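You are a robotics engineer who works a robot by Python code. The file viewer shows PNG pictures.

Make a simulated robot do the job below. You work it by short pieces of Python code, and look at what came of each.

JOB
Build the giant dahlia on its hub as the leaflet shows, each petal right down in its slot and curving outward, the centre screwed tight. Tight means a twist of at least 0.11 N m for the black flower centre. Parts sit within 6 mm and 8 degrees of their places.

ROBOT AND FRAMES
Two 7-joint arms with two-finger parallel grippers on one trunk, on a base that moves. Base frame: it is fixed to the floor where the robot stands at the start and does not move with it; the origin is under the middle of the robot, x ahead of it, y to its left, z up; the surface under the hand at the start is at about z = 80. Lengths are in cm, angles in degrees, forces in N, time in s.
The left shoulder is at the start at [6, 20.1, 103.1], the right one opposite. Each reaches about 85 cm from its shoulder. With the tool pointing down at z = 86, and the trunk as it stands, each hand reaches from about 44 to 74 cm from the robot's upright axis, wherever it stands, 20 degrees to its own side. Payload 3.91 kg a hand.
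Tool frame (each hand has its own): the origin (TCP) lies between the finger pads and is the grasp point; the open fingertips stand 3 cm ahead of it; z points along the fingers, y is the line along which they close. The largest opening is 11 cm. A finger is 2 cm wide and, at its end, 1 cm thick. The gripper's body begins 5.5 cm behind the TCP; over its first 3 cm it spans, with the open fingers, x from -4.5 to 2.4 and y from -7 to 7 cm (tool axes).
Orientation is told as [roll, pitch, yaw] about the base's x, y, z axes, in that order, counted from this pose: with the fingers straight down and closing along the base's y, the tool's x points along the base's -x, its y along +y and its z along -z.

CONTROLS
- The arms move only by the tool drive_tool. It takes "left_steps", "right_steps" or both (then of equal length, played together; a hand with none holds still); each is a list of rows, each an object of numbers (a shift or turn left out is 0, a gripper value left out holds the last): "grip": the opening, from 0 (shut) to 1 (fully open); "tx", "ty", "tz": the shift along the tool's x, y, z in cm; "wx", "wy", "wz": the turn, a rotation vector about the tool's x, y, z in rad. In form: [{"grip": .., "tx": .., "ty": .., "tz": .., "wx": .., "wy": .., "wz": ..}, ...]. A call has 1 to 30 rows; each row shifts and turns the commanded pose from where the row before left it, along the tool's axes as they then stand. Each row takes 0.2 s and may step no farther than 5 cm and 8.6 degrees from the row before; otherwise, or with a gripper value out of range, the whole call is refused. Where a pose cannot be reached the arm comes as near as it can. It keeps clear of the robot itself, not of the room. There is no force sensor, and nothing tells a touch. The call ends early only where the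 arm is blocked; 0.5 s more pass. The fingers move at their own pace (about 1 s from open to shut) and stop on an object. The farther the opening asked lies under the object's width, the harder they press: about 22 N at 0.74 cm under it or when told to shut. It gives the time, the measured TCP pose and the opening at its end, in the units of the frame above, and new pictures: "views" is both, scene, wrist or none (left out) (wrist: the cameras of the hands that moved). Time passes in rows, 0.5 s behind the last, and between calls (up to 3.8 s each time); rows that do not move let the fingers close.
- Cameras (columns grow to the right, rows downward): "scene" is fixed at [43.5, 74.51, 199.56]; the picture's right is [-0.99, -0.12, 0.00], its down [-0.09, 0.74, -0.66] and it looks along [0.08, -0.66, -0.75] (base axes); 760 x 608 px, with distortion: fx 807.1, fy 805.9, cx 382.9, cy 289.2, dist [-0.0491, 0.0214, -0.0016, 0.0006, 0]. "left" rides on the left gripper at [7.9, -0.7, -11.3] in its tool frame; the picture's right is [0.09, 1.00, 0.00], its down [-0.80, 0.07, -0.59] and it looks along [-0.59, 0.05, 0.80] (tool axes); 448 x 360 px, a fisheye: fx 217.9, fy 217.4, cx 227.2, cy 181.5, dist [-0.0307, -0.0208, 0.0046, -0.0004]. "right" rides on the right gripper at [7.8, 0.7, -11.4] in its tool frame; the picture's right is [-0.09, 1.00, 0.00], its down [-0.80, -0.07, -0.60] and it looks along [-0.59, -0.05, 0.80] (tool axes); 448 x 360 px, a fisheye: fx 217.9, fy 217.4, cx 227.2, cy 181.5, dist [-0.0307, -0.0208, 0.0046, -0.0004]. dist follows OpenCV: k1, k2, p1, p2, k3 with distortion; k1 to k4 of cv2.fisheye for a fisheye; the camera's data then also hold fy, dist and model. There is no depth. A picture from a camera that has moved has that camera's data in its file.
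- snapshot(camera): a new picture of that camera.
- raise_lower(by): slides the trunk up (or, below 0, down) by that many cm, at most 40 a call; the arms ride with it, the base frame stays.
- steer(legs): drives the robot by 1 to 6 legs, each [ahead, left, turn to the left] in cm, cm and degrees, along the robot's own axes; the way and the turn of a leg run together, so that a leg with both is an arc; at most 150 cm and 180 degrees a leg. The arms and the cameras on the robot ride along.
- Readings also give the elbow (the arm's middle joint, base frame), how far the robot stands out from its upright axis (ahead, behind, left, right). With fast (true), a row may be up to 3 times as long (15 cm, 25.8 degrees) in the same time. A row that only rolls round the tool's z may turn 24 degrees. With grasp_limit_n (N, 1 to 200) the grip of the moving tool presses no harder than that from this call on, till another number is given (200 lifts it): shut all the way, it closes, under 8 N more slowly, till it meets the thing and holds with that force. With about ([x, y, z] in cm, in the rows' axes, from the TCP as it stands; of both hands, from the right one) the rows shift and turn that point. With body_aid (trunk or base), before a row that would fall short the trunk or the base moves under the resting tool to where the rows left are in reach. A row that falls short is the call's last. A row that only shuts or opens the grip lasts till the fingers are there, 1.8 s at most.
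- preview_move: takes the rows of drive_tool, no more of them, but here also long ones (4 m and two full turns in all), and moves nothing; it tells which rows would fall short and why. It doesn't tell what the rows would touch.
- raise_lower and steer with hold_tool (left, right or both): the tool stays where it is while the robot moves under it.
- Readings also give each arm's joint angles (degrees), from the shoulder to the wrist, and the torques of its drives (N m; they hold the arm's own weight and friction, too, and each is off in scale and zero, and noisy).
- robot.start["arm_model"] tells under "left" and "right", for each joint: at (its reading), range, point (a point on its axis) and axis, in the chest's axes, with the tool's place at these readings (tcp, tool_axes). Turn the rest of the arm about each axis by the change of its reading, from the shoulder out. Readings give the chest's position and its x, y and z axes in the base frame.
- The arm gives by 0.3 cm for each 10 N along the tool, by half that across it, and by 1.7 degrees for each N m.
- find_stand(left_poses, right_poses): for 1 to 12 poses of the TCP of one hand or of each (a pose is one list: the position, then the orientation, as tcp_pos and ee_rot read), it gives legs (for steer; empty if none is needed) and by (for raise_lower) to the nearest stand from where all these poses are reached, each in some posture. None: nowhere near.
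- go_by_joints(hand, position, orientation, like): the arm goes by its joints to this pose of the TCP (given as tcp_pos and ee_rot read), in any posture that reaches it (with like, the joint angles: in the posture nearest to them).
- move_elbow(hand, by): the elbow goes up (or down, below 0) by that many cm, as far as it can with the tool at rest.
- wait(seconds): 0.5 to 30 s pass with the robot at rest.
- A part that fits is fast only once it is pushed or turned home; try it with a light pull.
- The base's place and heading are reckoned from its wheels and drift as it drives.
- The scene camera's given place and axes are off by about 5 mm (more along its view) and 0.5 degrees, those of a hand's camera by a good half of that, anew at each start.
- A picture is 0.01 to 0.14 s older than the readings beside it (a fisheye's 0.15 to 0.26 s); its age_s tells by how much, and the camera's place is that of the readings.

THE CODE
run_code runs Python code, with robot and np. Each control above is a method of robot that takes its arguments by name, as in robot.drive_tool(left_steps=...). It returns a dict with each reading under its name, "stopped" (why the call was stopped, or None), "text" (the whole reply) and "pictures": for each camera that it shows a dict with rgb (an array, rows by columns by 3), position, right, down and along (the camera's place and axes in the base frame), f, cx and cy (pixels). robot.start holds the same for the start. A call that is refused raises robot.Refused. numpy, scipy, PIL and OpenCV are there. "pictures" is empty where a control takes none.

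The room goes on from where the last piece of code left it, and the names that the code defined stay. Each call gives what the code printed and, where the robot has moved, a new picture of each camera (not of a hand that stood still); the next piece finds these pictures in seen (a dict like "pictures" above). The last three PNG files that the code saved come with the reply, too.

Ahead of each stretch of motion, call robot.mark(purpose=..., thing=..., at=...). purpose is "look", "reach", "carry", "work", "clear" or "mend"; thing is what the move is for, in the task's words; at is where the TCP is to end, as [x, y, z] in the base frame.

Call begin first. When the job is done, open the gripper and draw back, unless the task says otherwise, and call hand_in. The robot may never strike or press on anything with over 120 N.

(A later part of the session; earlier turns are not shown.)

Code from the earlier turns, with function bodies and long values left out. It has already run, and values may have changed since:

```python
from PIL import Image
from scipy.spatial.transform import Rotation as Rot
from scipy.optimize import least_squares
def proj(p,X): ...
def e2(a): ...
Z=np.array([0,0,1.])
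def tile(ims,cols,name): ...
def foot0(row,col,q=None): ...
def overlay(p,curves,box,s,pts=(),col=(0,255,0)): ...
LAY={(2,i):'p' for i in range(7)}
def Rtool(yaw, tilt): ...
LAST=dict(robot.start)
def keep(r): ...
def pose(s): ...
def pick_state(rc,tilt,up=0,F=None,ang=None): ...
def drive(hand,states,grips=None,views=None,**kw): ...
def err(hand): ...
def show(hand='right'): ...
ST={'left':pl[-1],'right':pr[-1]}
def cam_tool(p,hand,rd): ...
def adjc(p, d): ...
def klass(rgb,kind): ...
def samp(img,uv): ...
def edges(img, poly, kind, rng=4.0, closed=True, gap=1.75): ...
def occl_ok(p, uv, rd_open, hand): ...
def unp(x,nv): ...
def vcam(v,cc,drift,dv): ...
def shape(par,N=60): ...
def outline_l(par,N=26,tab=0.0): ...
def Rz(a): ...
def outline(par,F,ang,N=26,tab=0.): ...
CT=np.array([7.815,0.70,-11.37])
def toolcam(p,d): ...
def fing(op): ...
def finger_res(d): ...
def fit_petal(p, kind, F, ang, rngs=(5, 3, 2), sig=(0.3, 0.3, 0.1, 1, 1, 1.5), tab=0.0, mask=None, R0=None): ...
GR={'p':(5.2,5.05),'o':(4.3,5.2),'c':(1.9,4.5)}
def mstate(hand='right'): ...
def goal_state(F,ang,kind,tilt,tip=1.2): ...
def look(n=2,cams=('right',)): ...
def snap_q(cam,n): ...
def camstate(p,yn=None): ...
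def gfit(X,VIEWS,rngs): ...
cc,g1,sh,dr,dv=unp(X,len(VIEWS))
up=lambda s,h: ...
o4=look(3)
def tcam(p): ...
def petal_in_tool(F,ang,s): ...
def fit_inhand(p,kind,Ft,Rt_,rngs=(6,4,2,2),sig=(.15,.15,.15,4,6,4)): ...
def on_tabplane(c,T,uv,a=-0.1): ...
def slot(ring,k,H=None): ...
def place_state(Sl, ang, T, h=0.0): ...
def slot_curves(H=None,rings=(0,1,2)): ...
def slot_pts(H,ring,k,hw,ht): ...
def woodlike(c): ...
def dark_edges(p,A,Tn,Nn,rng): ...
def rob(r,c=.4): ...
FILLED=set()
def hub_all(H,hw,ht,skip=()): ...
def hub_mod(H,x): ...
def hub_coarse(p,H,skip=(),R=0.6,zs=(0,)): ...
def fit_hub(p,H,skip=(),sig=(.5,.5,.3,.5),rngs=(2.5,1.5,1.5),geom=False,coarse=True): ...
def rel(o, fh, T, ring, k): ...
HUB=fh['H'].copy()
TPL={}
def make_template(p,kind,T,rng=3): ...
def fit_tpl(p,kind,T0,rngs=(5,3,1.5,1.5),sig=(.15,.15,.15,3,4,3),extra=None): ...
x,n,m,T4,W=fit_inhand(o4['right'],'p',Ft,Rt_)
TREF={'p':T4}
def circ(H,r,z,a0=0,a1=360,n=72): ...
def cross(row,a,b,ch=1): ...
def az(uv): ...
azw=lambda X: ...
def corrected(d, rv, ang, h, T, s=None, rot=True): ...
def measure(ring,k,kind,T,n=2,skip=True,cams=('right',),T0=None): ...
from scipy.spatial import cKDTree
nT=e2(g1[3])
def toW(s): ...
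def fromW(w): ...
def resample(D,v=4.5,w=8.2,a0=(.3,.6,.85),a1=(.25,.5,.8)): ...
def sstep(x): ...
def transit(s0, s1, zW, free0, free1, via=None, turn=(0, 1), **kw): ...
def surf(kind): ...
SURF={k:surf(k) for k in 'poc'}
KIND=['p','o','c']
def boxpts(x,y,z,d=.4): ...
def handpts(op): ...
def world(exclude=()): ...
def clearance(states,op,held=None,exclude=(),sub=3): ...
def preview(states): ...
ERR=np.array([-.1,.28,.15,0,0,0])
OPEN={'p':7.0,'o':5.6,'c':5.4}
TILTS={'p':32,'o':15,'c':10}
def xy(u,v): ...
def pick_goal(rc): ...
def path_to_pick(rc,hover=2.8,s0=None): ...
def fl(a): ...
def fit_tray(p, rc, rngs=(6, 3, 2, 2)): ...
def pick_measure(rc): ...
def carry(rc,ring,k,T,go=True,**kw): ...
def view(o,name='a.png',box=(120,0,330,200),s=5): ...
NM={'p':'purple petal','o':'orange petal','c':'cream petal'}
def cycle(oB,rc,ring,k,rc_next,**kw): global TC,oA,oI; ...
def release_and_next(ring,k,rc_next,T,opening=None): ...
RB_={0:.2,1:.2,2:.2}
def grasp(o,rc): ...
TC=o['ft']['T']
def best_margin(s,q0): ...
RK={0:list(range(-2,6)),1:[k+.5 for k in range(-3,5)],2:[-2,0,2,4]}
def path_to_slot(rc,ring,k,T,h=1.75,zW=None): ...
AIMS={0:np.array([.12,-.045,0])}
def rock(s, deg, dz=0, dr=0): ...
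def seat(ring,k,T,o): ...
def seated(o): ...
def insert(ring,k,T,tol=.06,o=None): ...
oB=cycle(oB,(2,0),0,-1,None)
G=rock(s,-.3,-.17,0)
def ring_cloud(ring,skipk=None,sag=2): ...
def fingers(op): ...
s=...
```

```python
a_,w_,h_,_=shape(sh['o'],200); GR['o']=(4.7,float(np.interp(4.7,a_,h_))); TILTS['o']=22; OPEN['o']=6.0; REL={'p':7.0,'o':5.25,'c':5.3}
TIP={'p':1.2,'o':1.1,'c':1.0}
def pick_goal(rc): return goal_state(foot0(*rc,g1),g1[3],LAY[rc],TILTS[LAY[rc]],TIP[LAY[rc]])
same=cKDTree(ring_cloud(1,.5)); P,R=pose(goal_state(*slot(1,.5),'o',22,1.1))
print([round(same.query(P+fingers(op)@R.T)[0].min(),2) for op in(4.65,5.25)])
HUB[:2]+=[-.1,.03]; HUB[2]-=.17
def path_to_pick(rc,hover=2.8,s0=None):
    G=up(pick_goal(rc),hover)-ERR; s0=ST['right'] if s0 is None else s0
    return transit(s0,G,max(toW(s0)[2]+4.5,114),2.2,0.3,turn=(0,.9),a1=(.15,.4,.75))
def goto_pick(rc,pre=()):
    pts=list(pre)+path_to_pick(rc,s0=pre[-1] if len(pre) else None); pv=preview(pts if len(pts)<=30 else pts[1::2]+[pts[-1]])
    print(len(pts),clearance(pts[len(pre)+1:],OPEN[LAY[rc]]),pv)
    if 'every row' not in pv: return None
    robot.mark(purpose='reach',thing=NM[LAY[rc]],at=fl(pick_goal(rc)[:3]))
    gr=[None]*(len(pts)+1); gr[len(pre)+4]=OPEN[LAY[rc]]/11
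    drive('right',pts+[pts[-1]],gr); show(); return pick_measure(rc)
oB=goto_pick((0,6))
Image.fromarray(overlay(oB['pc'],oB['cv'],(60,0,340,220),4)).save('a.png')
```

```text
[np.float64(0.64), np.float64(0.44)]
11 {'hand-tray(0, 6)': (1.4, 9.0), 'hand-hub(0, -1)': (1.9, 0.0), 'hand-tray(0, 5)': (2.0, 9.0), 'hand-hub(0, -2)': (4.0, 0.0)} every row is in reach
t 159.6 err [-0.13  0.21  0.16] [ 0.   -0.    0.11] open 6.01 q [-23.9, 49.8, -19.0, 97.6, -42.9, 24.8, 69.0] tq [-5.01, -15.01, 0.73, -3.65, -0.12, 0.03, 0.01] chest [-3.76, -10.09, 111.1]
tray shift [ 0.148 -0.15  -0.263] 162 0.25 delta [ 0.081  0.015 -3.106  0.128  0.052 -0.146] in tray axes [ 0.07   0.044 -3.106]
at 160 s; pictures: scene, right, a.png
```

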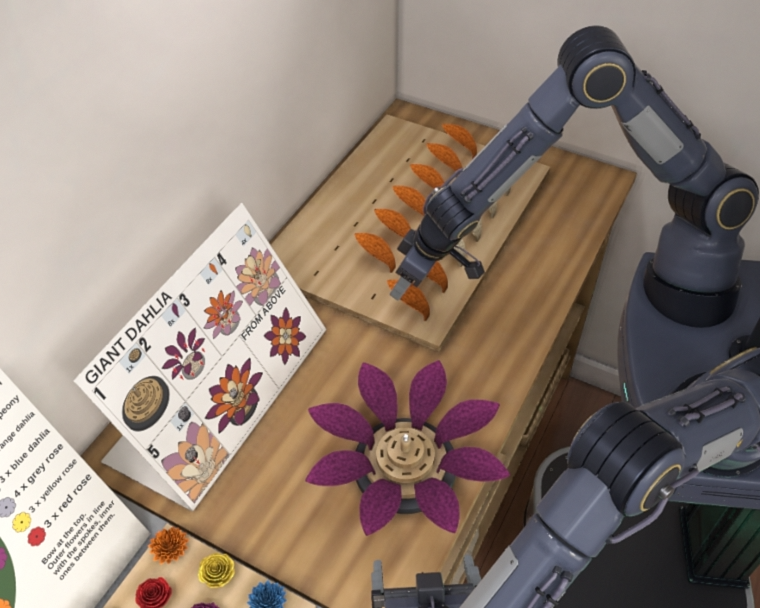

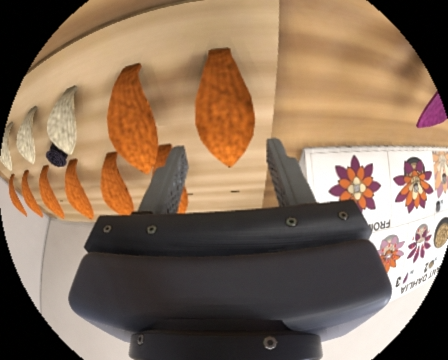

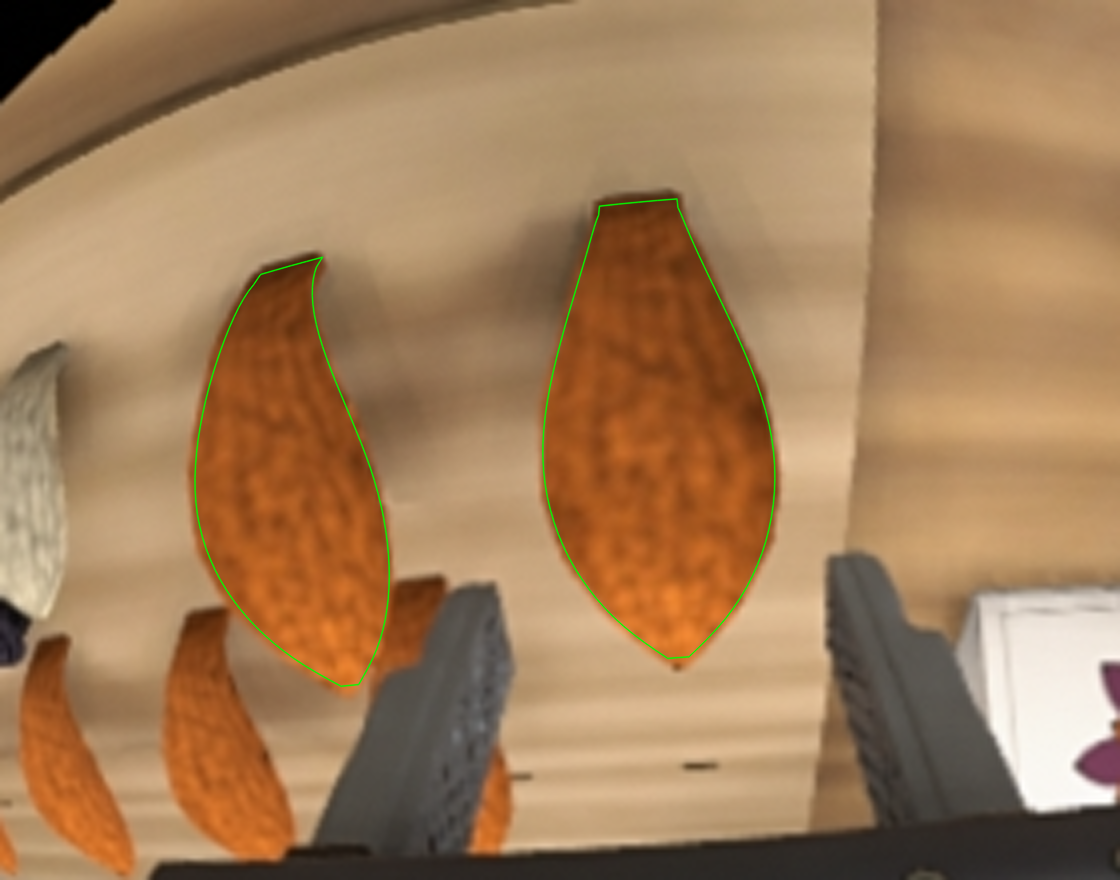

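```python
oB['delta'][:3]+=[-.05,.02,.08]
rc=(0,6); op=grasp(oB,rc); og=look(3)
def first_template(kind,rc,og):
    Ft,Rt_=petal_in_tool(foot0(*rc,g1),g1[3],camstate(og['right']))
    x,n,m,T,W=fit_inhand(og['right'],kind,Ft,Rt_,sig=(.15,.15,.15,.5,.5,.5)); print('pose-based',Ft,'fit',x,n,m,T[0])
    make_template(og['right'],kind,T); L,ok=TPL[kind]
    print('foot edge',L[-11:-2].mean(0),'sides',L[0],L[-1],L[-13],L[-14]); return T,W
To,W=first_template('o',rc,og)
L,ok=TPL['p']; print('purple foot edge',L[-11:-2].mean(0),'sides',L[0],L[-1],L[-13],L[-14])
c=tcam(og['right'])
tile([overlay(c,[W,To[0]+TPL['o'][0]@To[1].T],(160,50,300,200),7),overlay(c,[],(195,60,245,100),18)],2,'a.png')
```

```text
t 161.7 err [-0.08  0.34  0.32] [-0.01  0.22 -0.03] open 4.58 q [-24.2, 54.2, -20.8, 97.0, -43.5, 21.2, 71.2] tq [-4.46, -14.61, 0.27, -2.44, -0.1, 0.08, -0.04] chest [-3.77, -10.09, 111.1]
pose-based [6.323 0.066 5.169] fit [ 0.125 -0.077  0.079 -0.105  0.177  0.176] 85 0.36462770140199674 [ 6.188 -0.037  5.123]
foot edge [-0.207  0.001 -0.008] sides [-0.02   0.948  0.589] [-0.002  0.946  0.399] [-0.022 -0.91   0.399] [-0.042 -0.93   0.59 ]
purple foot edge [-0.085  0.     0.041] sides [-0.013  0.914  0.592] [-0.003  0.919  0.399] [-0.024 -0.901  0.398] [-0.032 -0.9    0.592]
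at 162 s; pictures: scene, right, a.png
```

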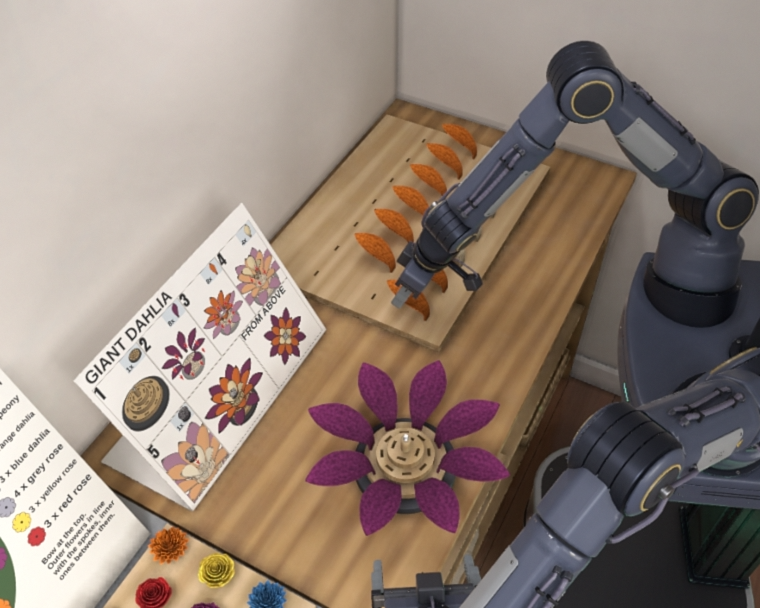

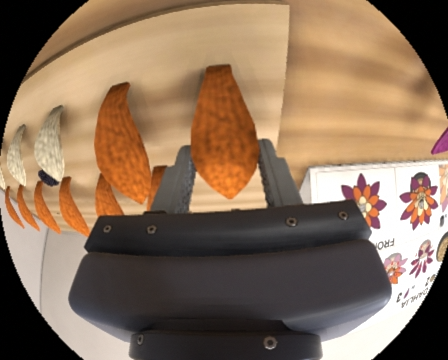

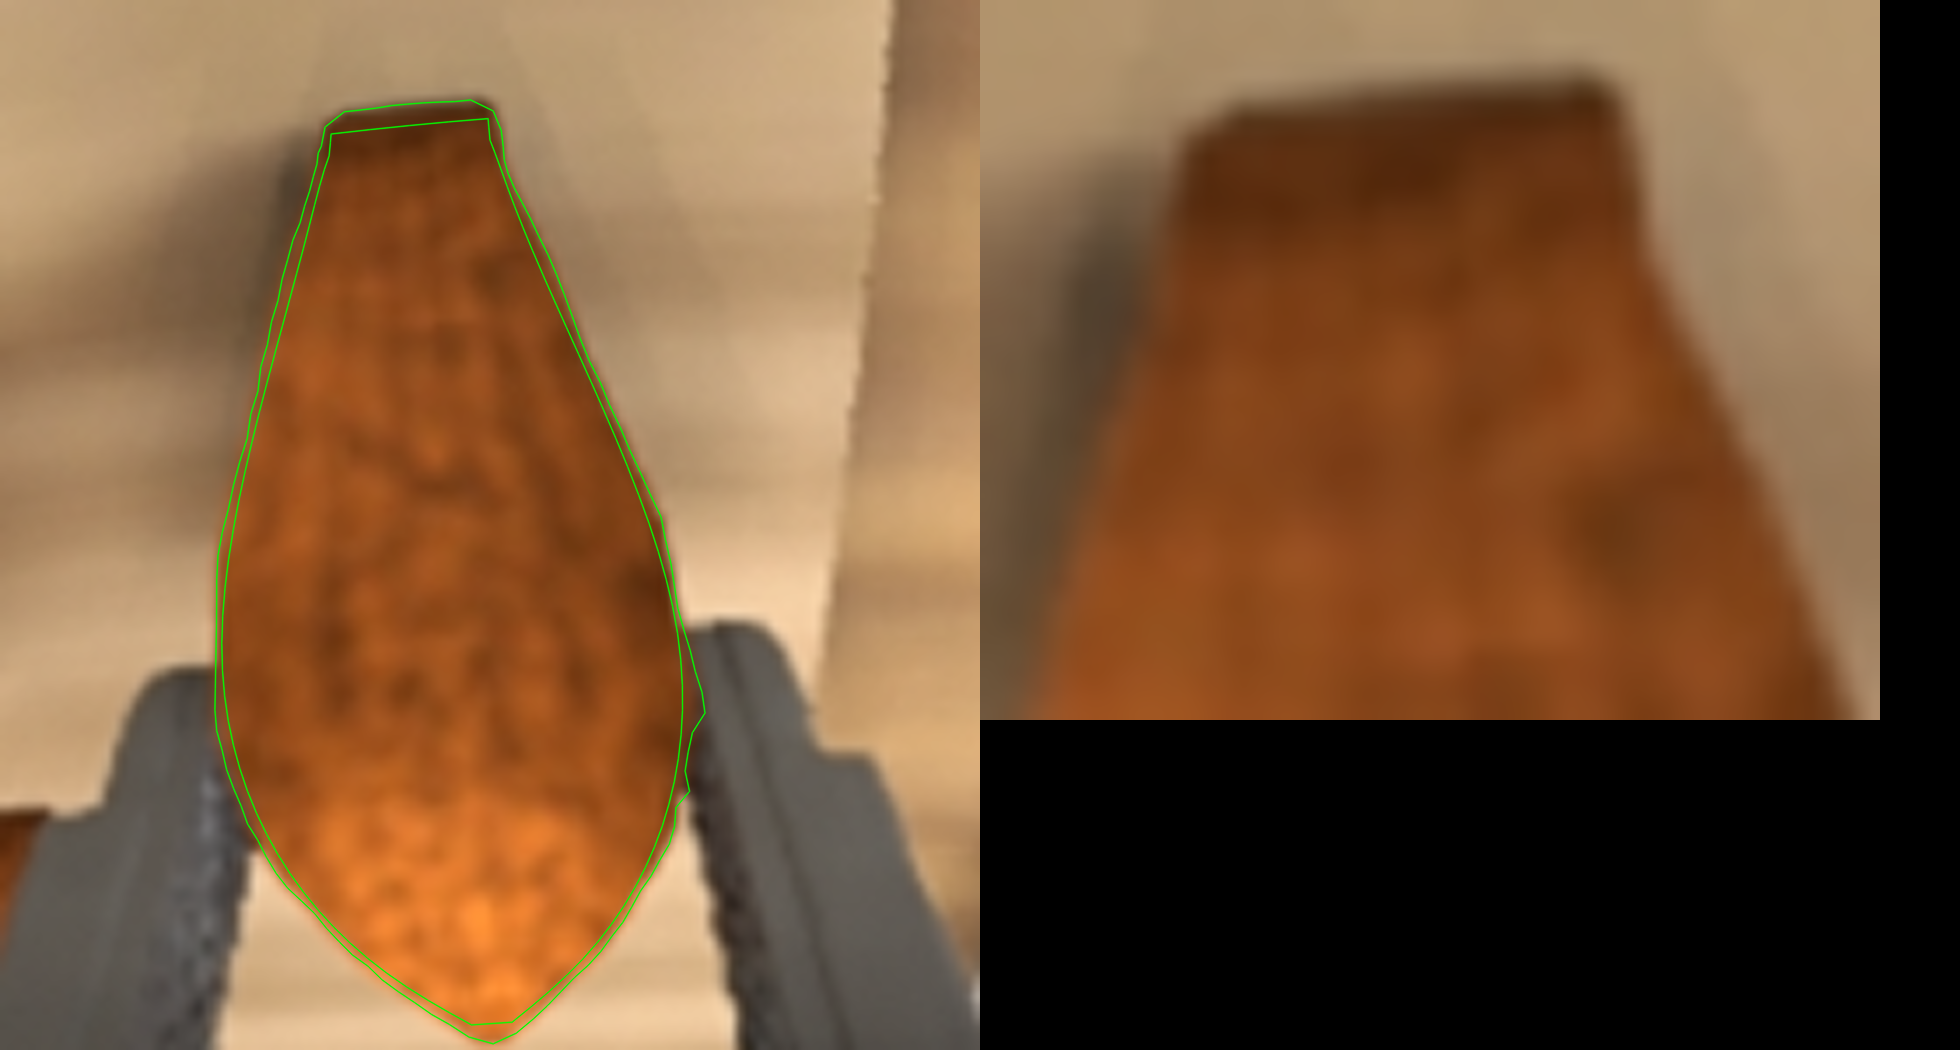

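```python
robot.mark(purpose='carry',thing='orange petal',at=fl(place_state(*slot(1,.5),To)[:3]))
s=ST['right']; drive('right',[up(s,h) for h in(.5,1.5,3.2,4.6,5,5)]); show(); ol=look(3)
ft=fit_tpl(ol['right'],'o',To,extra=lambda L,uv:L[:,2]>.5); print(ft['x'],ft['n'],ft['med'])
To=ft['T']; make_template(ol['right'],'o',To); L,ok=TPL['o']
print('foot edge',L[-11:-2].mean(0),'sides',L[0],L[-1],L[-13],L[-14])
c=tcam(ol['right']); print(on_tabplane(c,To,proj(c,To[0]+L[-11:-2]@To[1].T)).mean(0))
Lp=TPL['p'][0]; cp=tcam(o4['right']); print('purple',on_tabplane(cp,T4,proj(cp,T4[0]+Lp[-11:-2]@T4[1].T)).mean(0))
tile([overlay(c,[To[0]+L@To[1].T],(160,50,300,200),7),overlay(c,[],(195,52,245,92),18)],2,'a.png')
```

```text
t 163.1 err [-0.08  0.21  0.15] [-0.14  0.16  0.03] open 4.58 q [-24.2, 47.2, -18.0, 97.2, -41.3, 28.0, 66.6] tq [-4.31, -14.68, 1.2, -3.7, -0.09, -0.02, -0.05] chest [-3.76, -10.1, 111.09]
[ 0.022  0.001 -0.004  0.016 -0.133 -0.047] 101 0.065009817057809
foot edge [-0.145  0.001  0.024] sides [-0.02   0.942  0.59 ] [-0.002  0.942  0.399] [-0.027 -0.932  0.398] [-0.05  -0.949  0.588]
[-0.1   -0.004 -0.063]
purple [-0.1    0.002  0.062]
at 163 s; pictures: scene, right, a.png
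```

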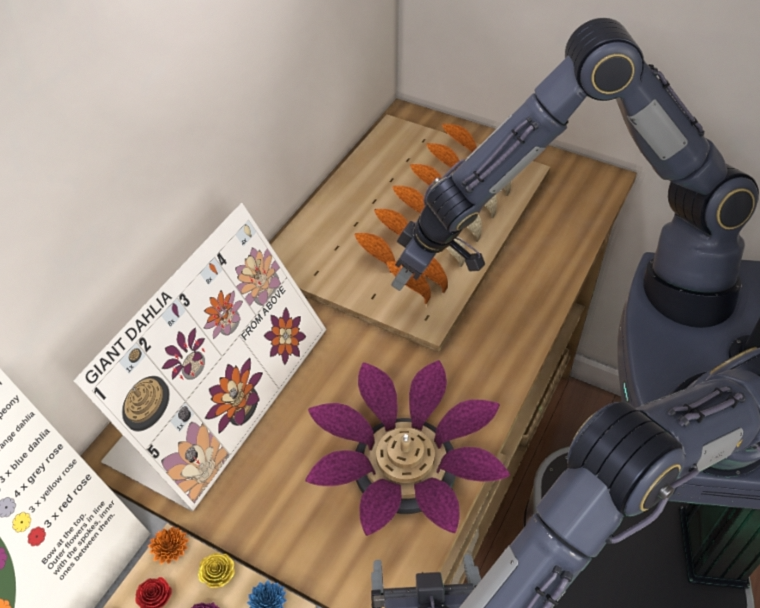

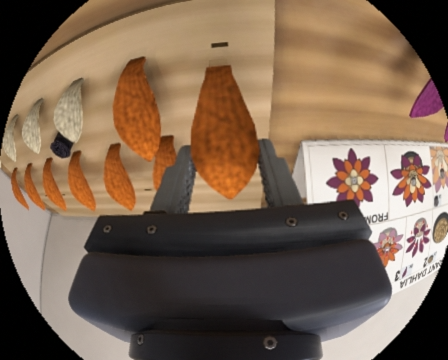

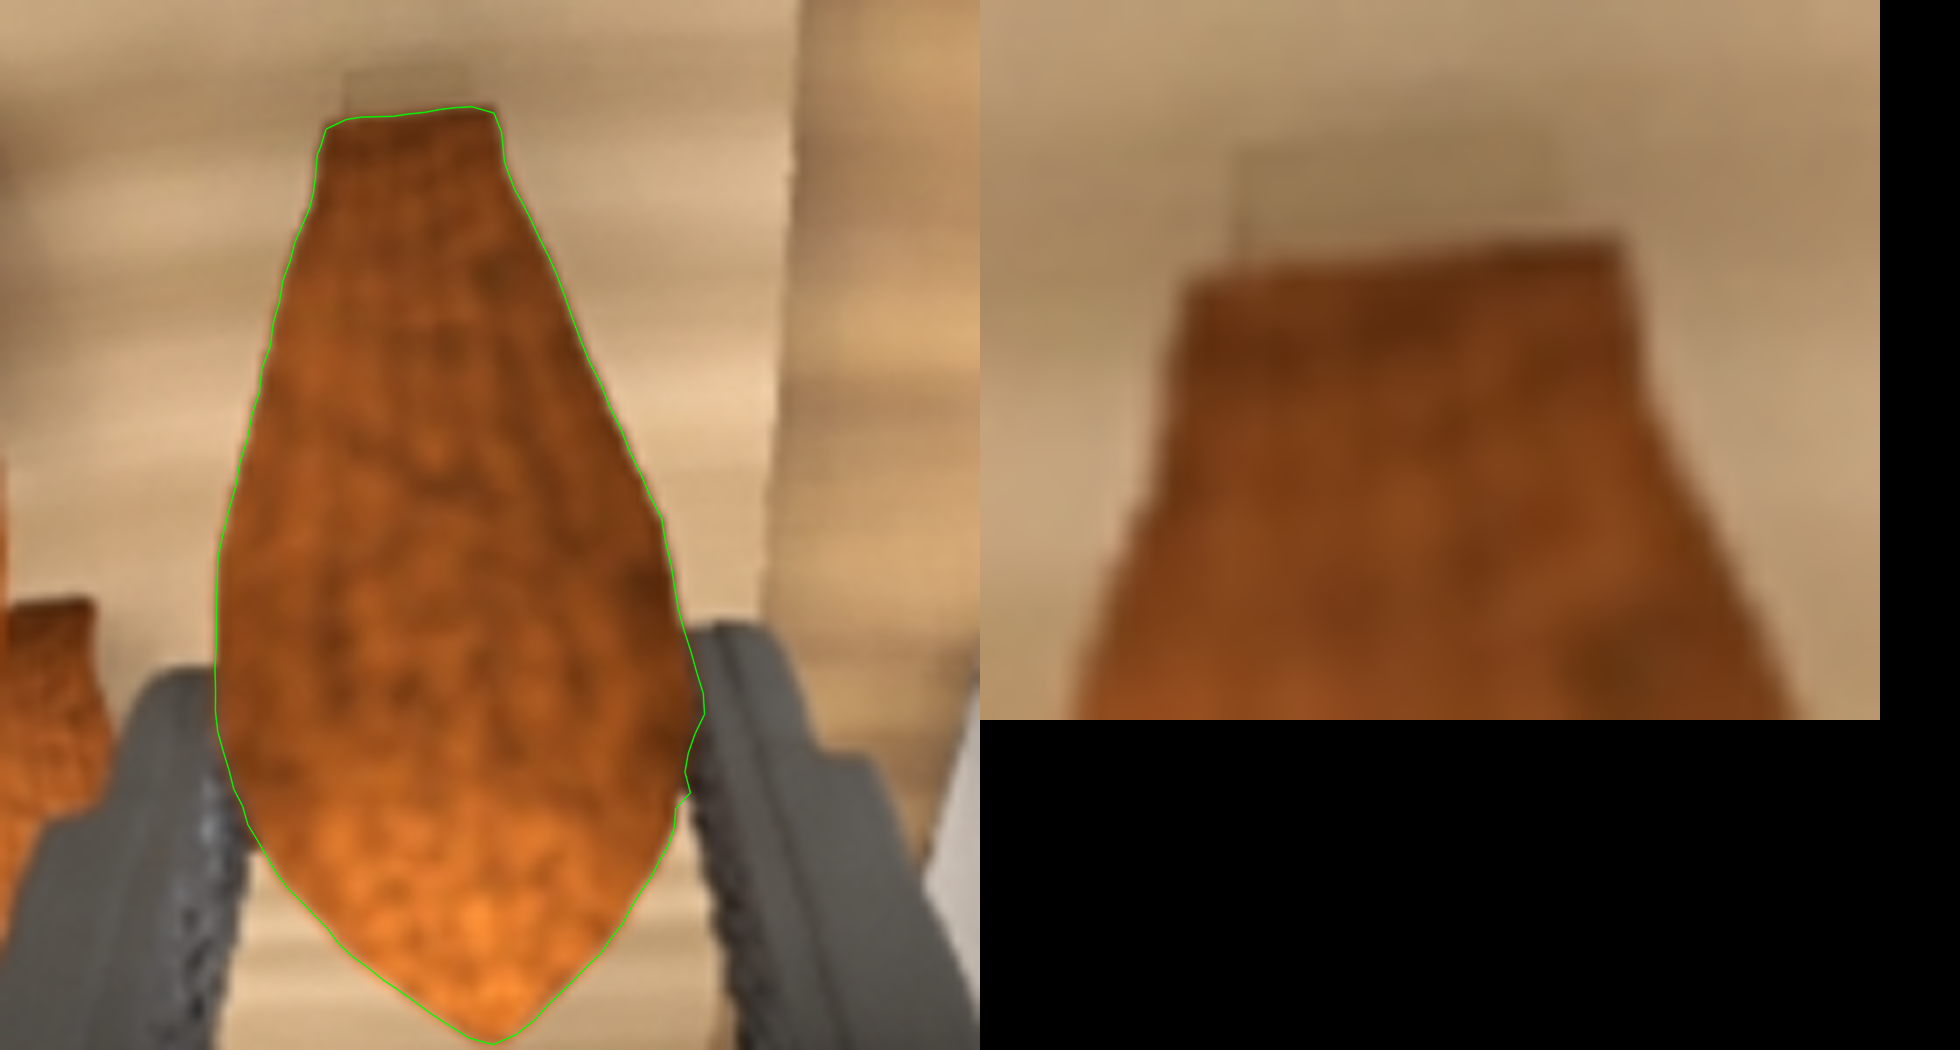

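```python
uv=proj(c,To[0]+L@To[1].T); near=(uv[:,1]>136)&(uv[:,1]<174)&(np.abs(uv[:,0]-227)>24); TPL['o']=(L,ok&~near)
TREF['o']=To; AIMS[1]=np.array([.16,-.035,0]); RB_[1]=.25; TC=To
def path_to_slot(rc,ring,k,T,h=1.75,zW=None,free0=5):
    Sl,a=slot(ring,k); G=place_state(Sl+e2(a)*RB_[ring],a,T,h)-ERR
    zW=[116.5,119.5,120][ring] if zW is None else zW
    return transit(ST['right'],G,zW,free0 if rc[0]==0 else 7,[5,4,3][ring],turn=(0,.95),a0=(.12,.3,.6,.85) if free0>1 else (.3,.6,.85),a1=(.15,.4,.75))
carry((0,6),1,.5,TC,free0=.5)
o=measure(1,.5,'o',TC); view(o,box=(120,0,330,210))
```

```text
13 {'petal-hub(0, 0)': (1.8, 12.0), 'petal-hub(0, 1)': (2.0, 12.0), 'hand-hub(0, 0)': (2.4, 12.0), 'hand-hub(0, 1)': (2.4, 12.0), 'petal-post': (3.2, 9.7)}
every row is in reach
t 166.2 err [-0.08  0.36  0.17] [-0.1  -0.14 -0.18] open 4.58 q [-38.0, 80.0, 0.3, 44.3, -34.3, 52.9, 46.3] tq [-5.07, -21.96, 1.21, -4.79, -0.25, -0.29, -0.04] chest [-3.68, -9.89, 111.1]
hub [ 0.16   0.001 -0.118  0.106] 81 0.08 | inhand [-0.08   0.001  0.011 -0.102 -0.827  0.029] 85 0.12
   rel [0.124 0.098 1.78 ] [-0.209 -0.165 -0.249] | refit [0.122 0.087 1.724] [-0.313 -0.992 -0.22 ]
at 166 s; pictures: scene, right, a.png
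```

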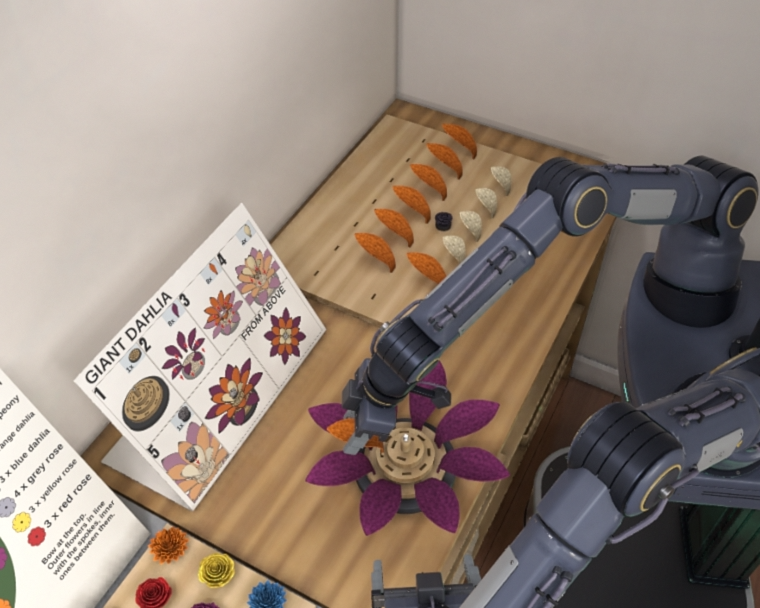

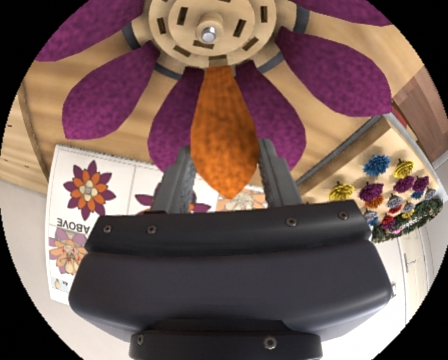

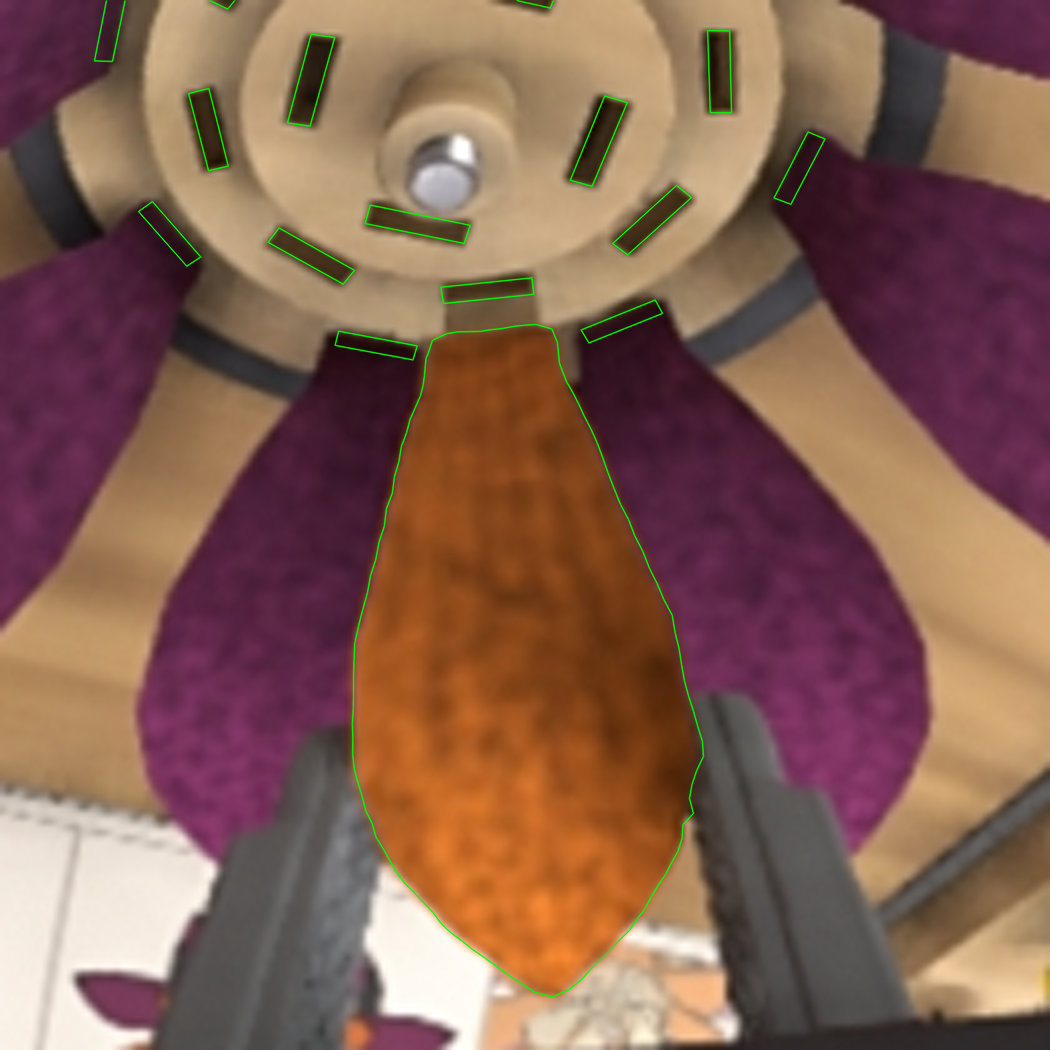

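```python
ok,TC,oI=insert(1,.5,TC,o=o); print(ok); view(oI,box=(120,0,330,210))
```

```text
hub [ 0.152  0.03  -0.101  0.043] 82 0.11 | inhand [-0.007  0.008  0.018 -0.125  0.25   0.018] 85 0.1
   rel [ 0.191 -0.072  1.499] [ 0.147 -0.155  0.258] | refit [ 0.16  -0.078  1.538] [0.021 0.094 0.277]
hub [ 0.012 -0.101 -0.282 -0.008] 82 0.12 | inhand [-0.015  0.001  0.005  0.152 -0.17   0.129] 83 0.12
   rel [ 0.291 -0.067  0.73 ] [ 0.186 -0.156  0.344] | refit [ 0.292 -0.062  0.721] [ 0.338 -0.325  0.473]
t 169.1 err [0.03 0.12 0.28] [-0.05  0.23  0.08] open 4.58 q [-36.6, 81.3, 1.7, 45.5, -37.0, 50.2, 47.6] tq [-5.64, -20.09, 1.55, -3.58, -0.04, -0.01, 0.04] chest [-3.68, -9.89, 111.11]
hub [ 0.195 -0.014 -0.026 -0.084] 82 0.12 | inhand [-0.023 -0.006 -0.003  0.146 -0.454 -0.061] 84 0.13
   rel [ 0.286 -0.051 -0.361] [ 0.174 -1.391  0.29 ] | refit [ 0.307 -0.038 -0.401] [ 0.321 -1.844  0.23 ]
True
at 169 s; pictures: scene, right, a.png
```

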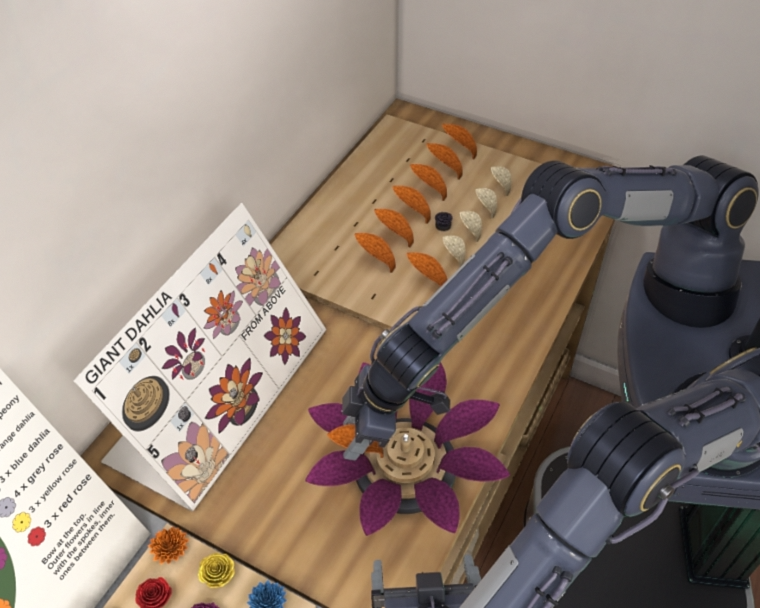

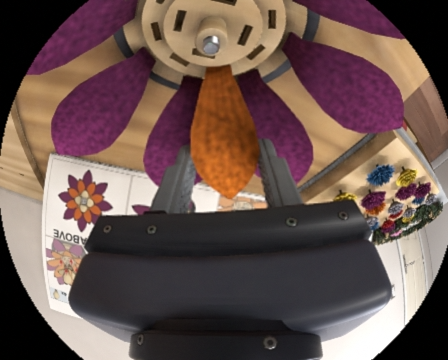

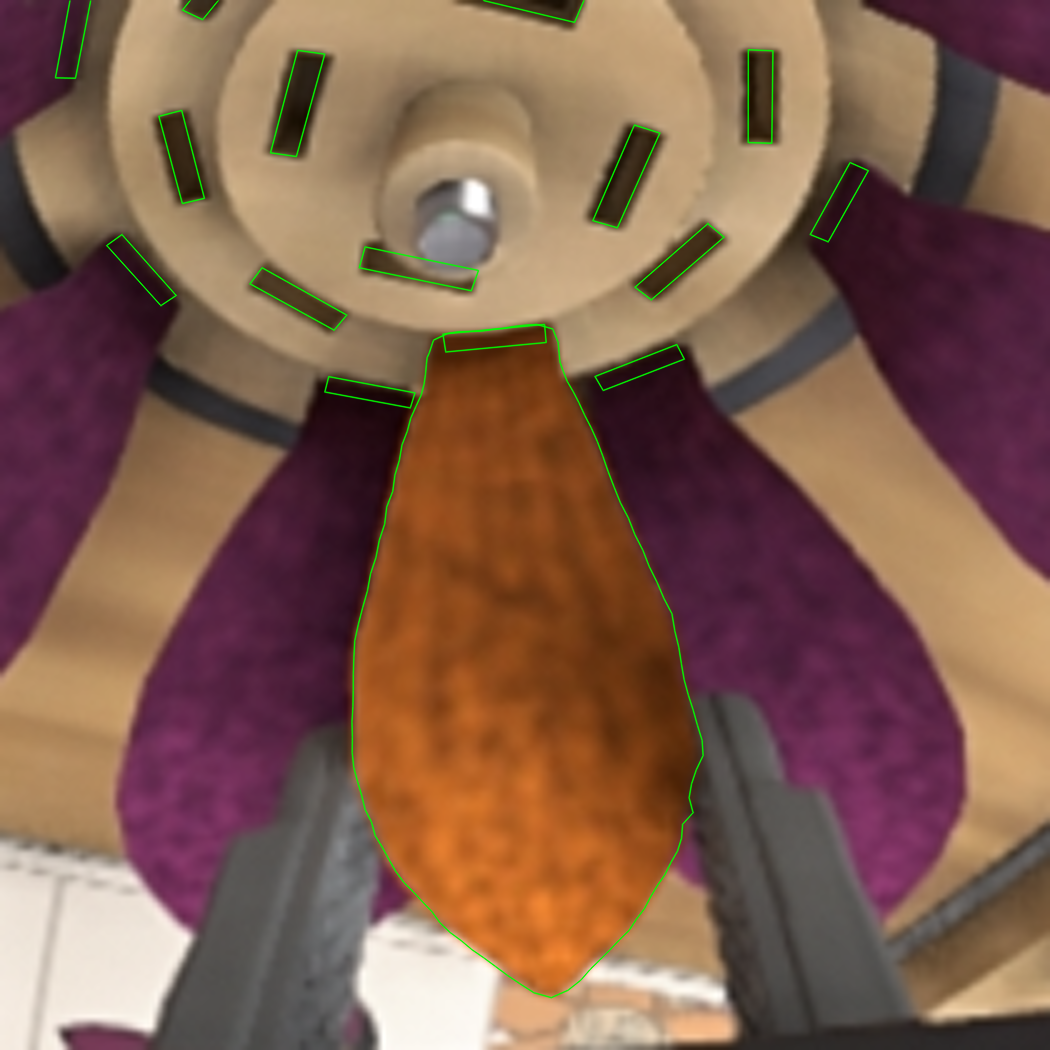

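```python
s=ST['right']; G=rock(s,0,-.22,0); drive('right',[G,G]); show(); o=measure(1,.5,'o',TC)
```

```text
t 169.6 err [0.05 0.31 0.5 ] [-0.05  0.23  0.08] open 4.58 q [-36.6, 81.5, 1.7, 45.2, -37.0, 50.2, 47.5] tq [-4.85, -17.71, 1.69, -3.22, 0.18, 0.06, 0.02] chest [-3.69, -9.9, 111.11]
hub [ 0.194  0.048  0.009 -0.081] 82 0.12 | inhand [-0.022 -0.007  0.006  0.088 -0.157 -0.132] 83 0.14
   rel [ 0.282 -0.049 -0.378] [ 0.119 -1.44   0.32 ] | refit [ 0.275 -0.037 -0.385] [ 0.209 -1.597  0.19 ]
at 170 s; pictures: scene
```

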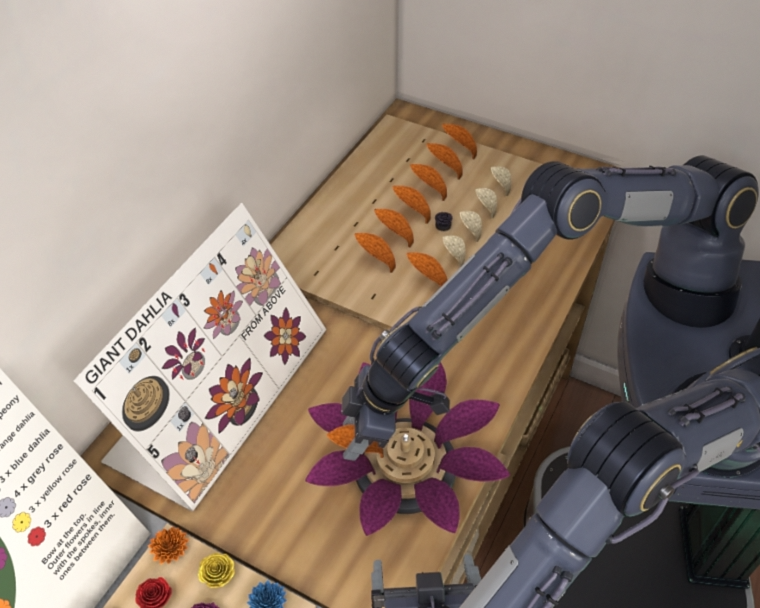

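```python
def reanchor(kind,delta,*Ts):
    L,ok=TPL[kind]; TPL[kind]=(L-delta,ok); T=TREF[kind]; TREF[kind]=(T[0]+T[1]@delta,T[1])
    return [(T[0]+T[1]@delta,T[1]) for T in Ts]
TC,=reanchor('o',np.array([-.22,0,.38]),TC); AIMS[1]=np.array([.09,-.045,0]); RB_[1]=.2
ROCK={0:-1.6,1:-.6,2:-.6}
def seat(ring,k,T,o):
    kind=KIND[ring]; h=o['d'][2]-.04; s=ST['right']
    robot.mark(purpose='work',thing=NM[kind],at=fl(up(s,-h)[:3]))
    dr=float(np.clip(AIMS[ring][0]-.02-o['d'][0],-.3,0.05))
    G=rock(s,ROCK[ring],-h-.25,dr)
    drive('right',[s+(G-s)*f for f in(.4,.8,1,1)]); show(); return measure(ring,k,kind,T)
def seated(o): return o['d2'][2]+.8*(o['d2'][0]-.06)<.1 and o['d2'][2]<.15
def release_and_next(ring,k,rc_next,T,unload=.2):
    kind=KIND[ring]; robot.mark(purpose='clear',thing=NM[kind],at=fl(up(ST['right'],3)[:3]))
    drive('right',[up(ST['right'],unload)]*2,[REL[kind]/11]*2); FILLED.add((ring,k))
    oA=measure(ring,k,kind,T); s=ST['right']; ang=slot(ring,k)[1]
    side=float(np.clip(oA['ft']['x'][1],-.3,.3)); print('   open',LAST['right_opening'],'side',round(side,2))
    mv=lambda r_,h: s+np.r_[Rz(ang)@[r_,side,h],0,0,0]
    pre=[mv(.35,.15),mv(.9,.6),mv(1.3,1.6)]
    if rc_next is None: return oA,pre
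    return oA,goto_pick(rc_next,pre)
def path_to_pick(rc,hover=2.8,s0=None):
    G=up(pick_goal(rc),hover)-ERR; s0=ST['right'] if s0 is None else s0
    return transit(s0,G,max(toW(s0)[2]+3.5,114),1.2,0.3,turn=(0,.9),a0=(.45,.75),a1=(.15,.4,.75))
oA,oB=release_and_next(1,.5,(0,5),TC,unload=.4); view(oA,box=(120,0,330,210))
```

```text
hub [ 0.054 -0.044  0.082 -0.092] 85 0.11 | inhand [ 0.174 -0.015 -0.114  0.019  0.651 -0.362] 84 0.15
   rel [-0.024 -0.053  0.04 ] [ 0.049 -1.487  0.331] | refit [ 0.09  -0.036 -0.017] [ 0.071 -0.835 -0.031]
   open 5.28 side -0.02
16 {'hand-tray(0, 5)': (1.4, 11.0), 'hand-hub(1, 0.5)': (2.9, 0.0)} every row is in reach
t 174.0 err [-0.35  0.25  0.21] [-0.   -0.    0.01] open 6.01 q [-18.9, 43.3, -23.6, 106.6, -45.5, 17.2, 63.9] tq [-4.78, -13.74, 0.53, -2.78, -0.15, -0.15, 0.01] chest [-3.64, -10.13, 110.98]
tray shift [ 0.036 -0.035 -0.677] 150 0.27 delta [ 0.286  0.045 -3.428  0.086  0.05  -0.102] in tray axes [ 0.25   0.146 -3.428]
at 174 s; pictures: scene, right, a.png
```

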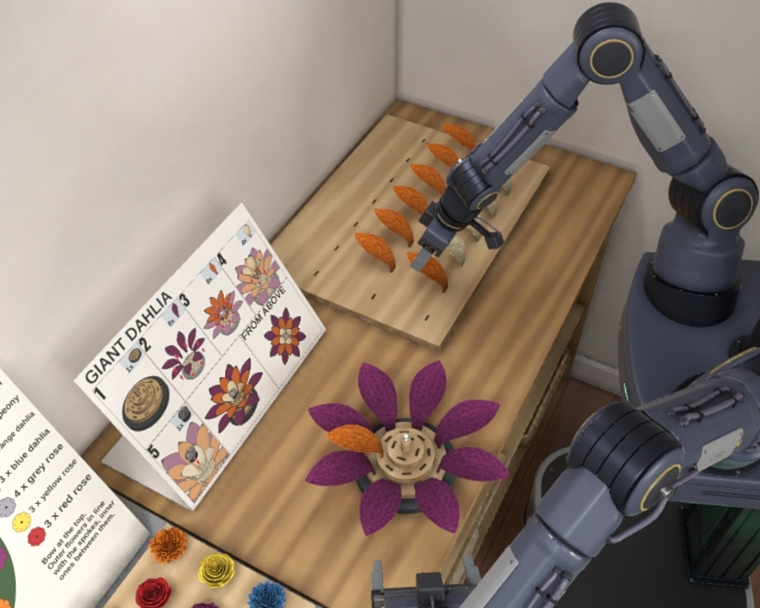

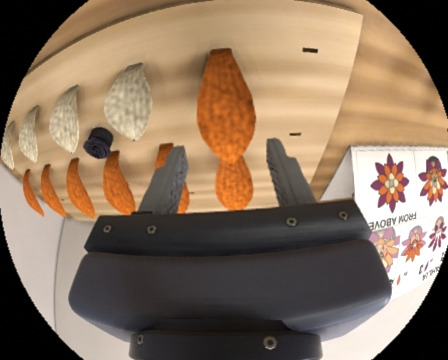

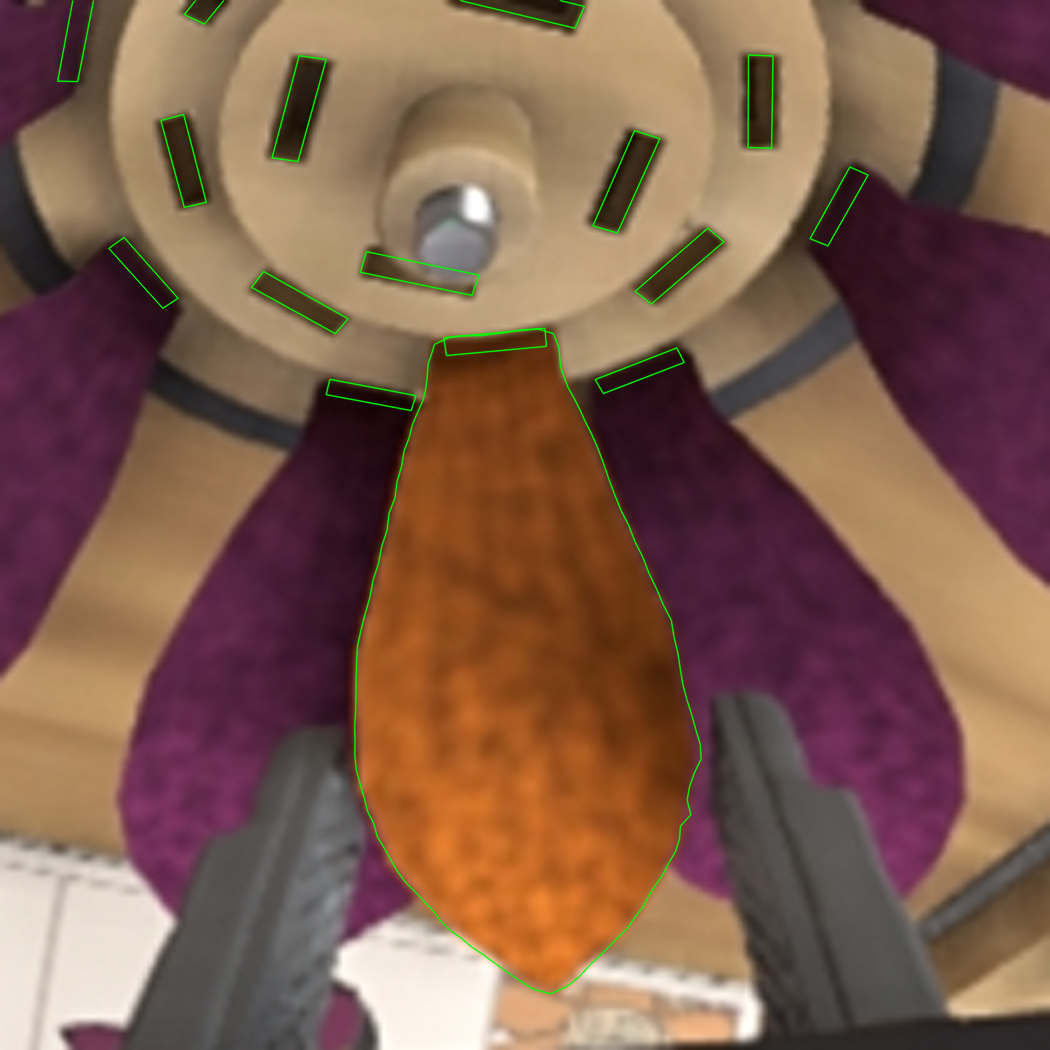

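```python
def pick_goal(rc):
    kind=LAY[rc]
    if kind not in TREF or kind=='p': return goal_state(foot0(*rc,g1),g1[3],kind,TILTS[kind],TIP[kind])
    R=Rtool(g1[3],TILTS[kind]); return np.r_[foot0(*rc,g1)+nT*.06-R@TREF[kind][0]+Z*.08,0,-TILTS[kind],g1[3]]
def pick_measure(rc,o=None):
    o=look(2) if o is None else o; pc=adjc(o['right'],cc['right']); kind=LAY[rc]
    L,ok0=TPL[kind]; B=foot0(*rc,g1)+nT*.06+L@Rz(g1[3]).T; x=np.zeros(3); use=ok0&(L[:,2]>.3)
    for rng in(6,3,2,2):
        uv=proj(pc,B+x); n,pt,ok=edges(pc['rgb'],uv,kind,rng); ok&=use
        f=least_squares(lambda x:np.r_[rob(((proj(pc,B[ok]+x)-pt[ok])*n[ok]).sum(1),.4)/.6,x/[.2,.2,.1]],x); x=f.x
    delta=pick_goal(rc)+np.r_[x,0,0,0]-camstate(o['right'])
    print('tray shift',x,ok.sum(),round(np.median(np.abs(f.fun))*.6,2),'delta in tray axes',Rz(g1[3]).T@delta[:3]); o.update(delta=delta,cv=[B+x],pc=pc); return o
oB=pick_measure((0,5),oB)
oB=cycle(oB,(0,5),1,1.5,(1,5))
```

```text
tray shift [-0.227  0.071 -0.268] 64 0.13 delta in tray axes [ 0.043  0.182 -3.395]
t 176.2 err [-0.2   0.19  0.45] [-0.35  0.13 -0.04] open 4.59 q [-20.1, 49.5, -26.8, 105.5, -46.0, 12.2, 66.9] tq [-4.96, -12.98, 1.12, -1.93, 0.11, -0.14, 0.03] chest [-3.65, -10.15, 110.98]
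grip [-0.004  0.021  0.455 -0.721  1.942 -0.004] 75 0.14
18 {'hand-hub(1, 0.5)': (0.6, 17.0), 'petal-hub(1, 0.5)': (0.8, 17.0), 'hand-hub(0, 2)': (1.7, 17.0), 'hand-hub(0, 1)': (1.7, 17.0), 'petal-hub(0, 2)': (2.2, 17.0)}
every row is in reach
t 180.3 err [-0.05  0.38  0.24] [0.03 0.07 0.  ] open 4.59 q [-30.0, 81.1, 19.3, 46.4, -37.2, 46.9, -0.2] tq [-5.4, -21.76, 3.14, -3.96, 0.05, -0.32, 0.0] chest [-3.77, -10.0, 111.05]
hub [ 0.091 -0.075 -0.046 -0.036] 67 0.14 | inhand [-0.097 -0.028 -0.029  0.965 -3.509  0.307] 85 0.16
   rel [0.204 0.042 1.781] [ 0.132 -0.051  0.124] | refit [0.446 0.085 1.475] [ 1.101 -3.56   0.428]
hub [ 0.054 -0.007 -0.085 -0.178] 75 0.15 | inhand [ 0.01   0.029 -0.025 -1.346 -0.419 -0.57 ] 85 0.16
   rel [ 0.054 -0.088  1.536] [-0.138 -0.283 -0.017] | refit [ 0.104 -0.14   1.478] [-1.483 -0.702 -0.59 ]
hub [ 0.051  0.019 -0.207  0.062] 78 0.13 | inhand [-0.023  0.019 -0.002 -0.741  0.037 -0.361] 82 0.17
   rel [ 0.089 -0.027  0.747] [-0.116 -0.357 -0.246] | refit [ 0.062 -0.047  0.749] [-0.855 -0.318 -0.609]
t 183.1 err [0.03 0.52 0.56] [ 0.17 -0.11  0.04] open 4.59 q [-31.1, 84.3, 18.3, 42.3, -37.2, 49.3, -0.4] tq [-3.08, -15.76, 1.4, -1.44, -0.01, 0.93, -0.04] chest [-3.8, -9.98, 111.06]
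hub [ 0.1    0.11  -0.049  0.01 ] 73 0.14 | inhand [-0.007  0.006  0.109  0.403  6.805 -0.24 ] 84 0.15
   rel [ 0.398 -0.028 -0.047] [ 0.001 -1.339 -0.136] | refit [-0.232  0.036  0.643] [ 0.414  5.466 -0.371]
at 183 s; pictures: scene, right, a.png
```

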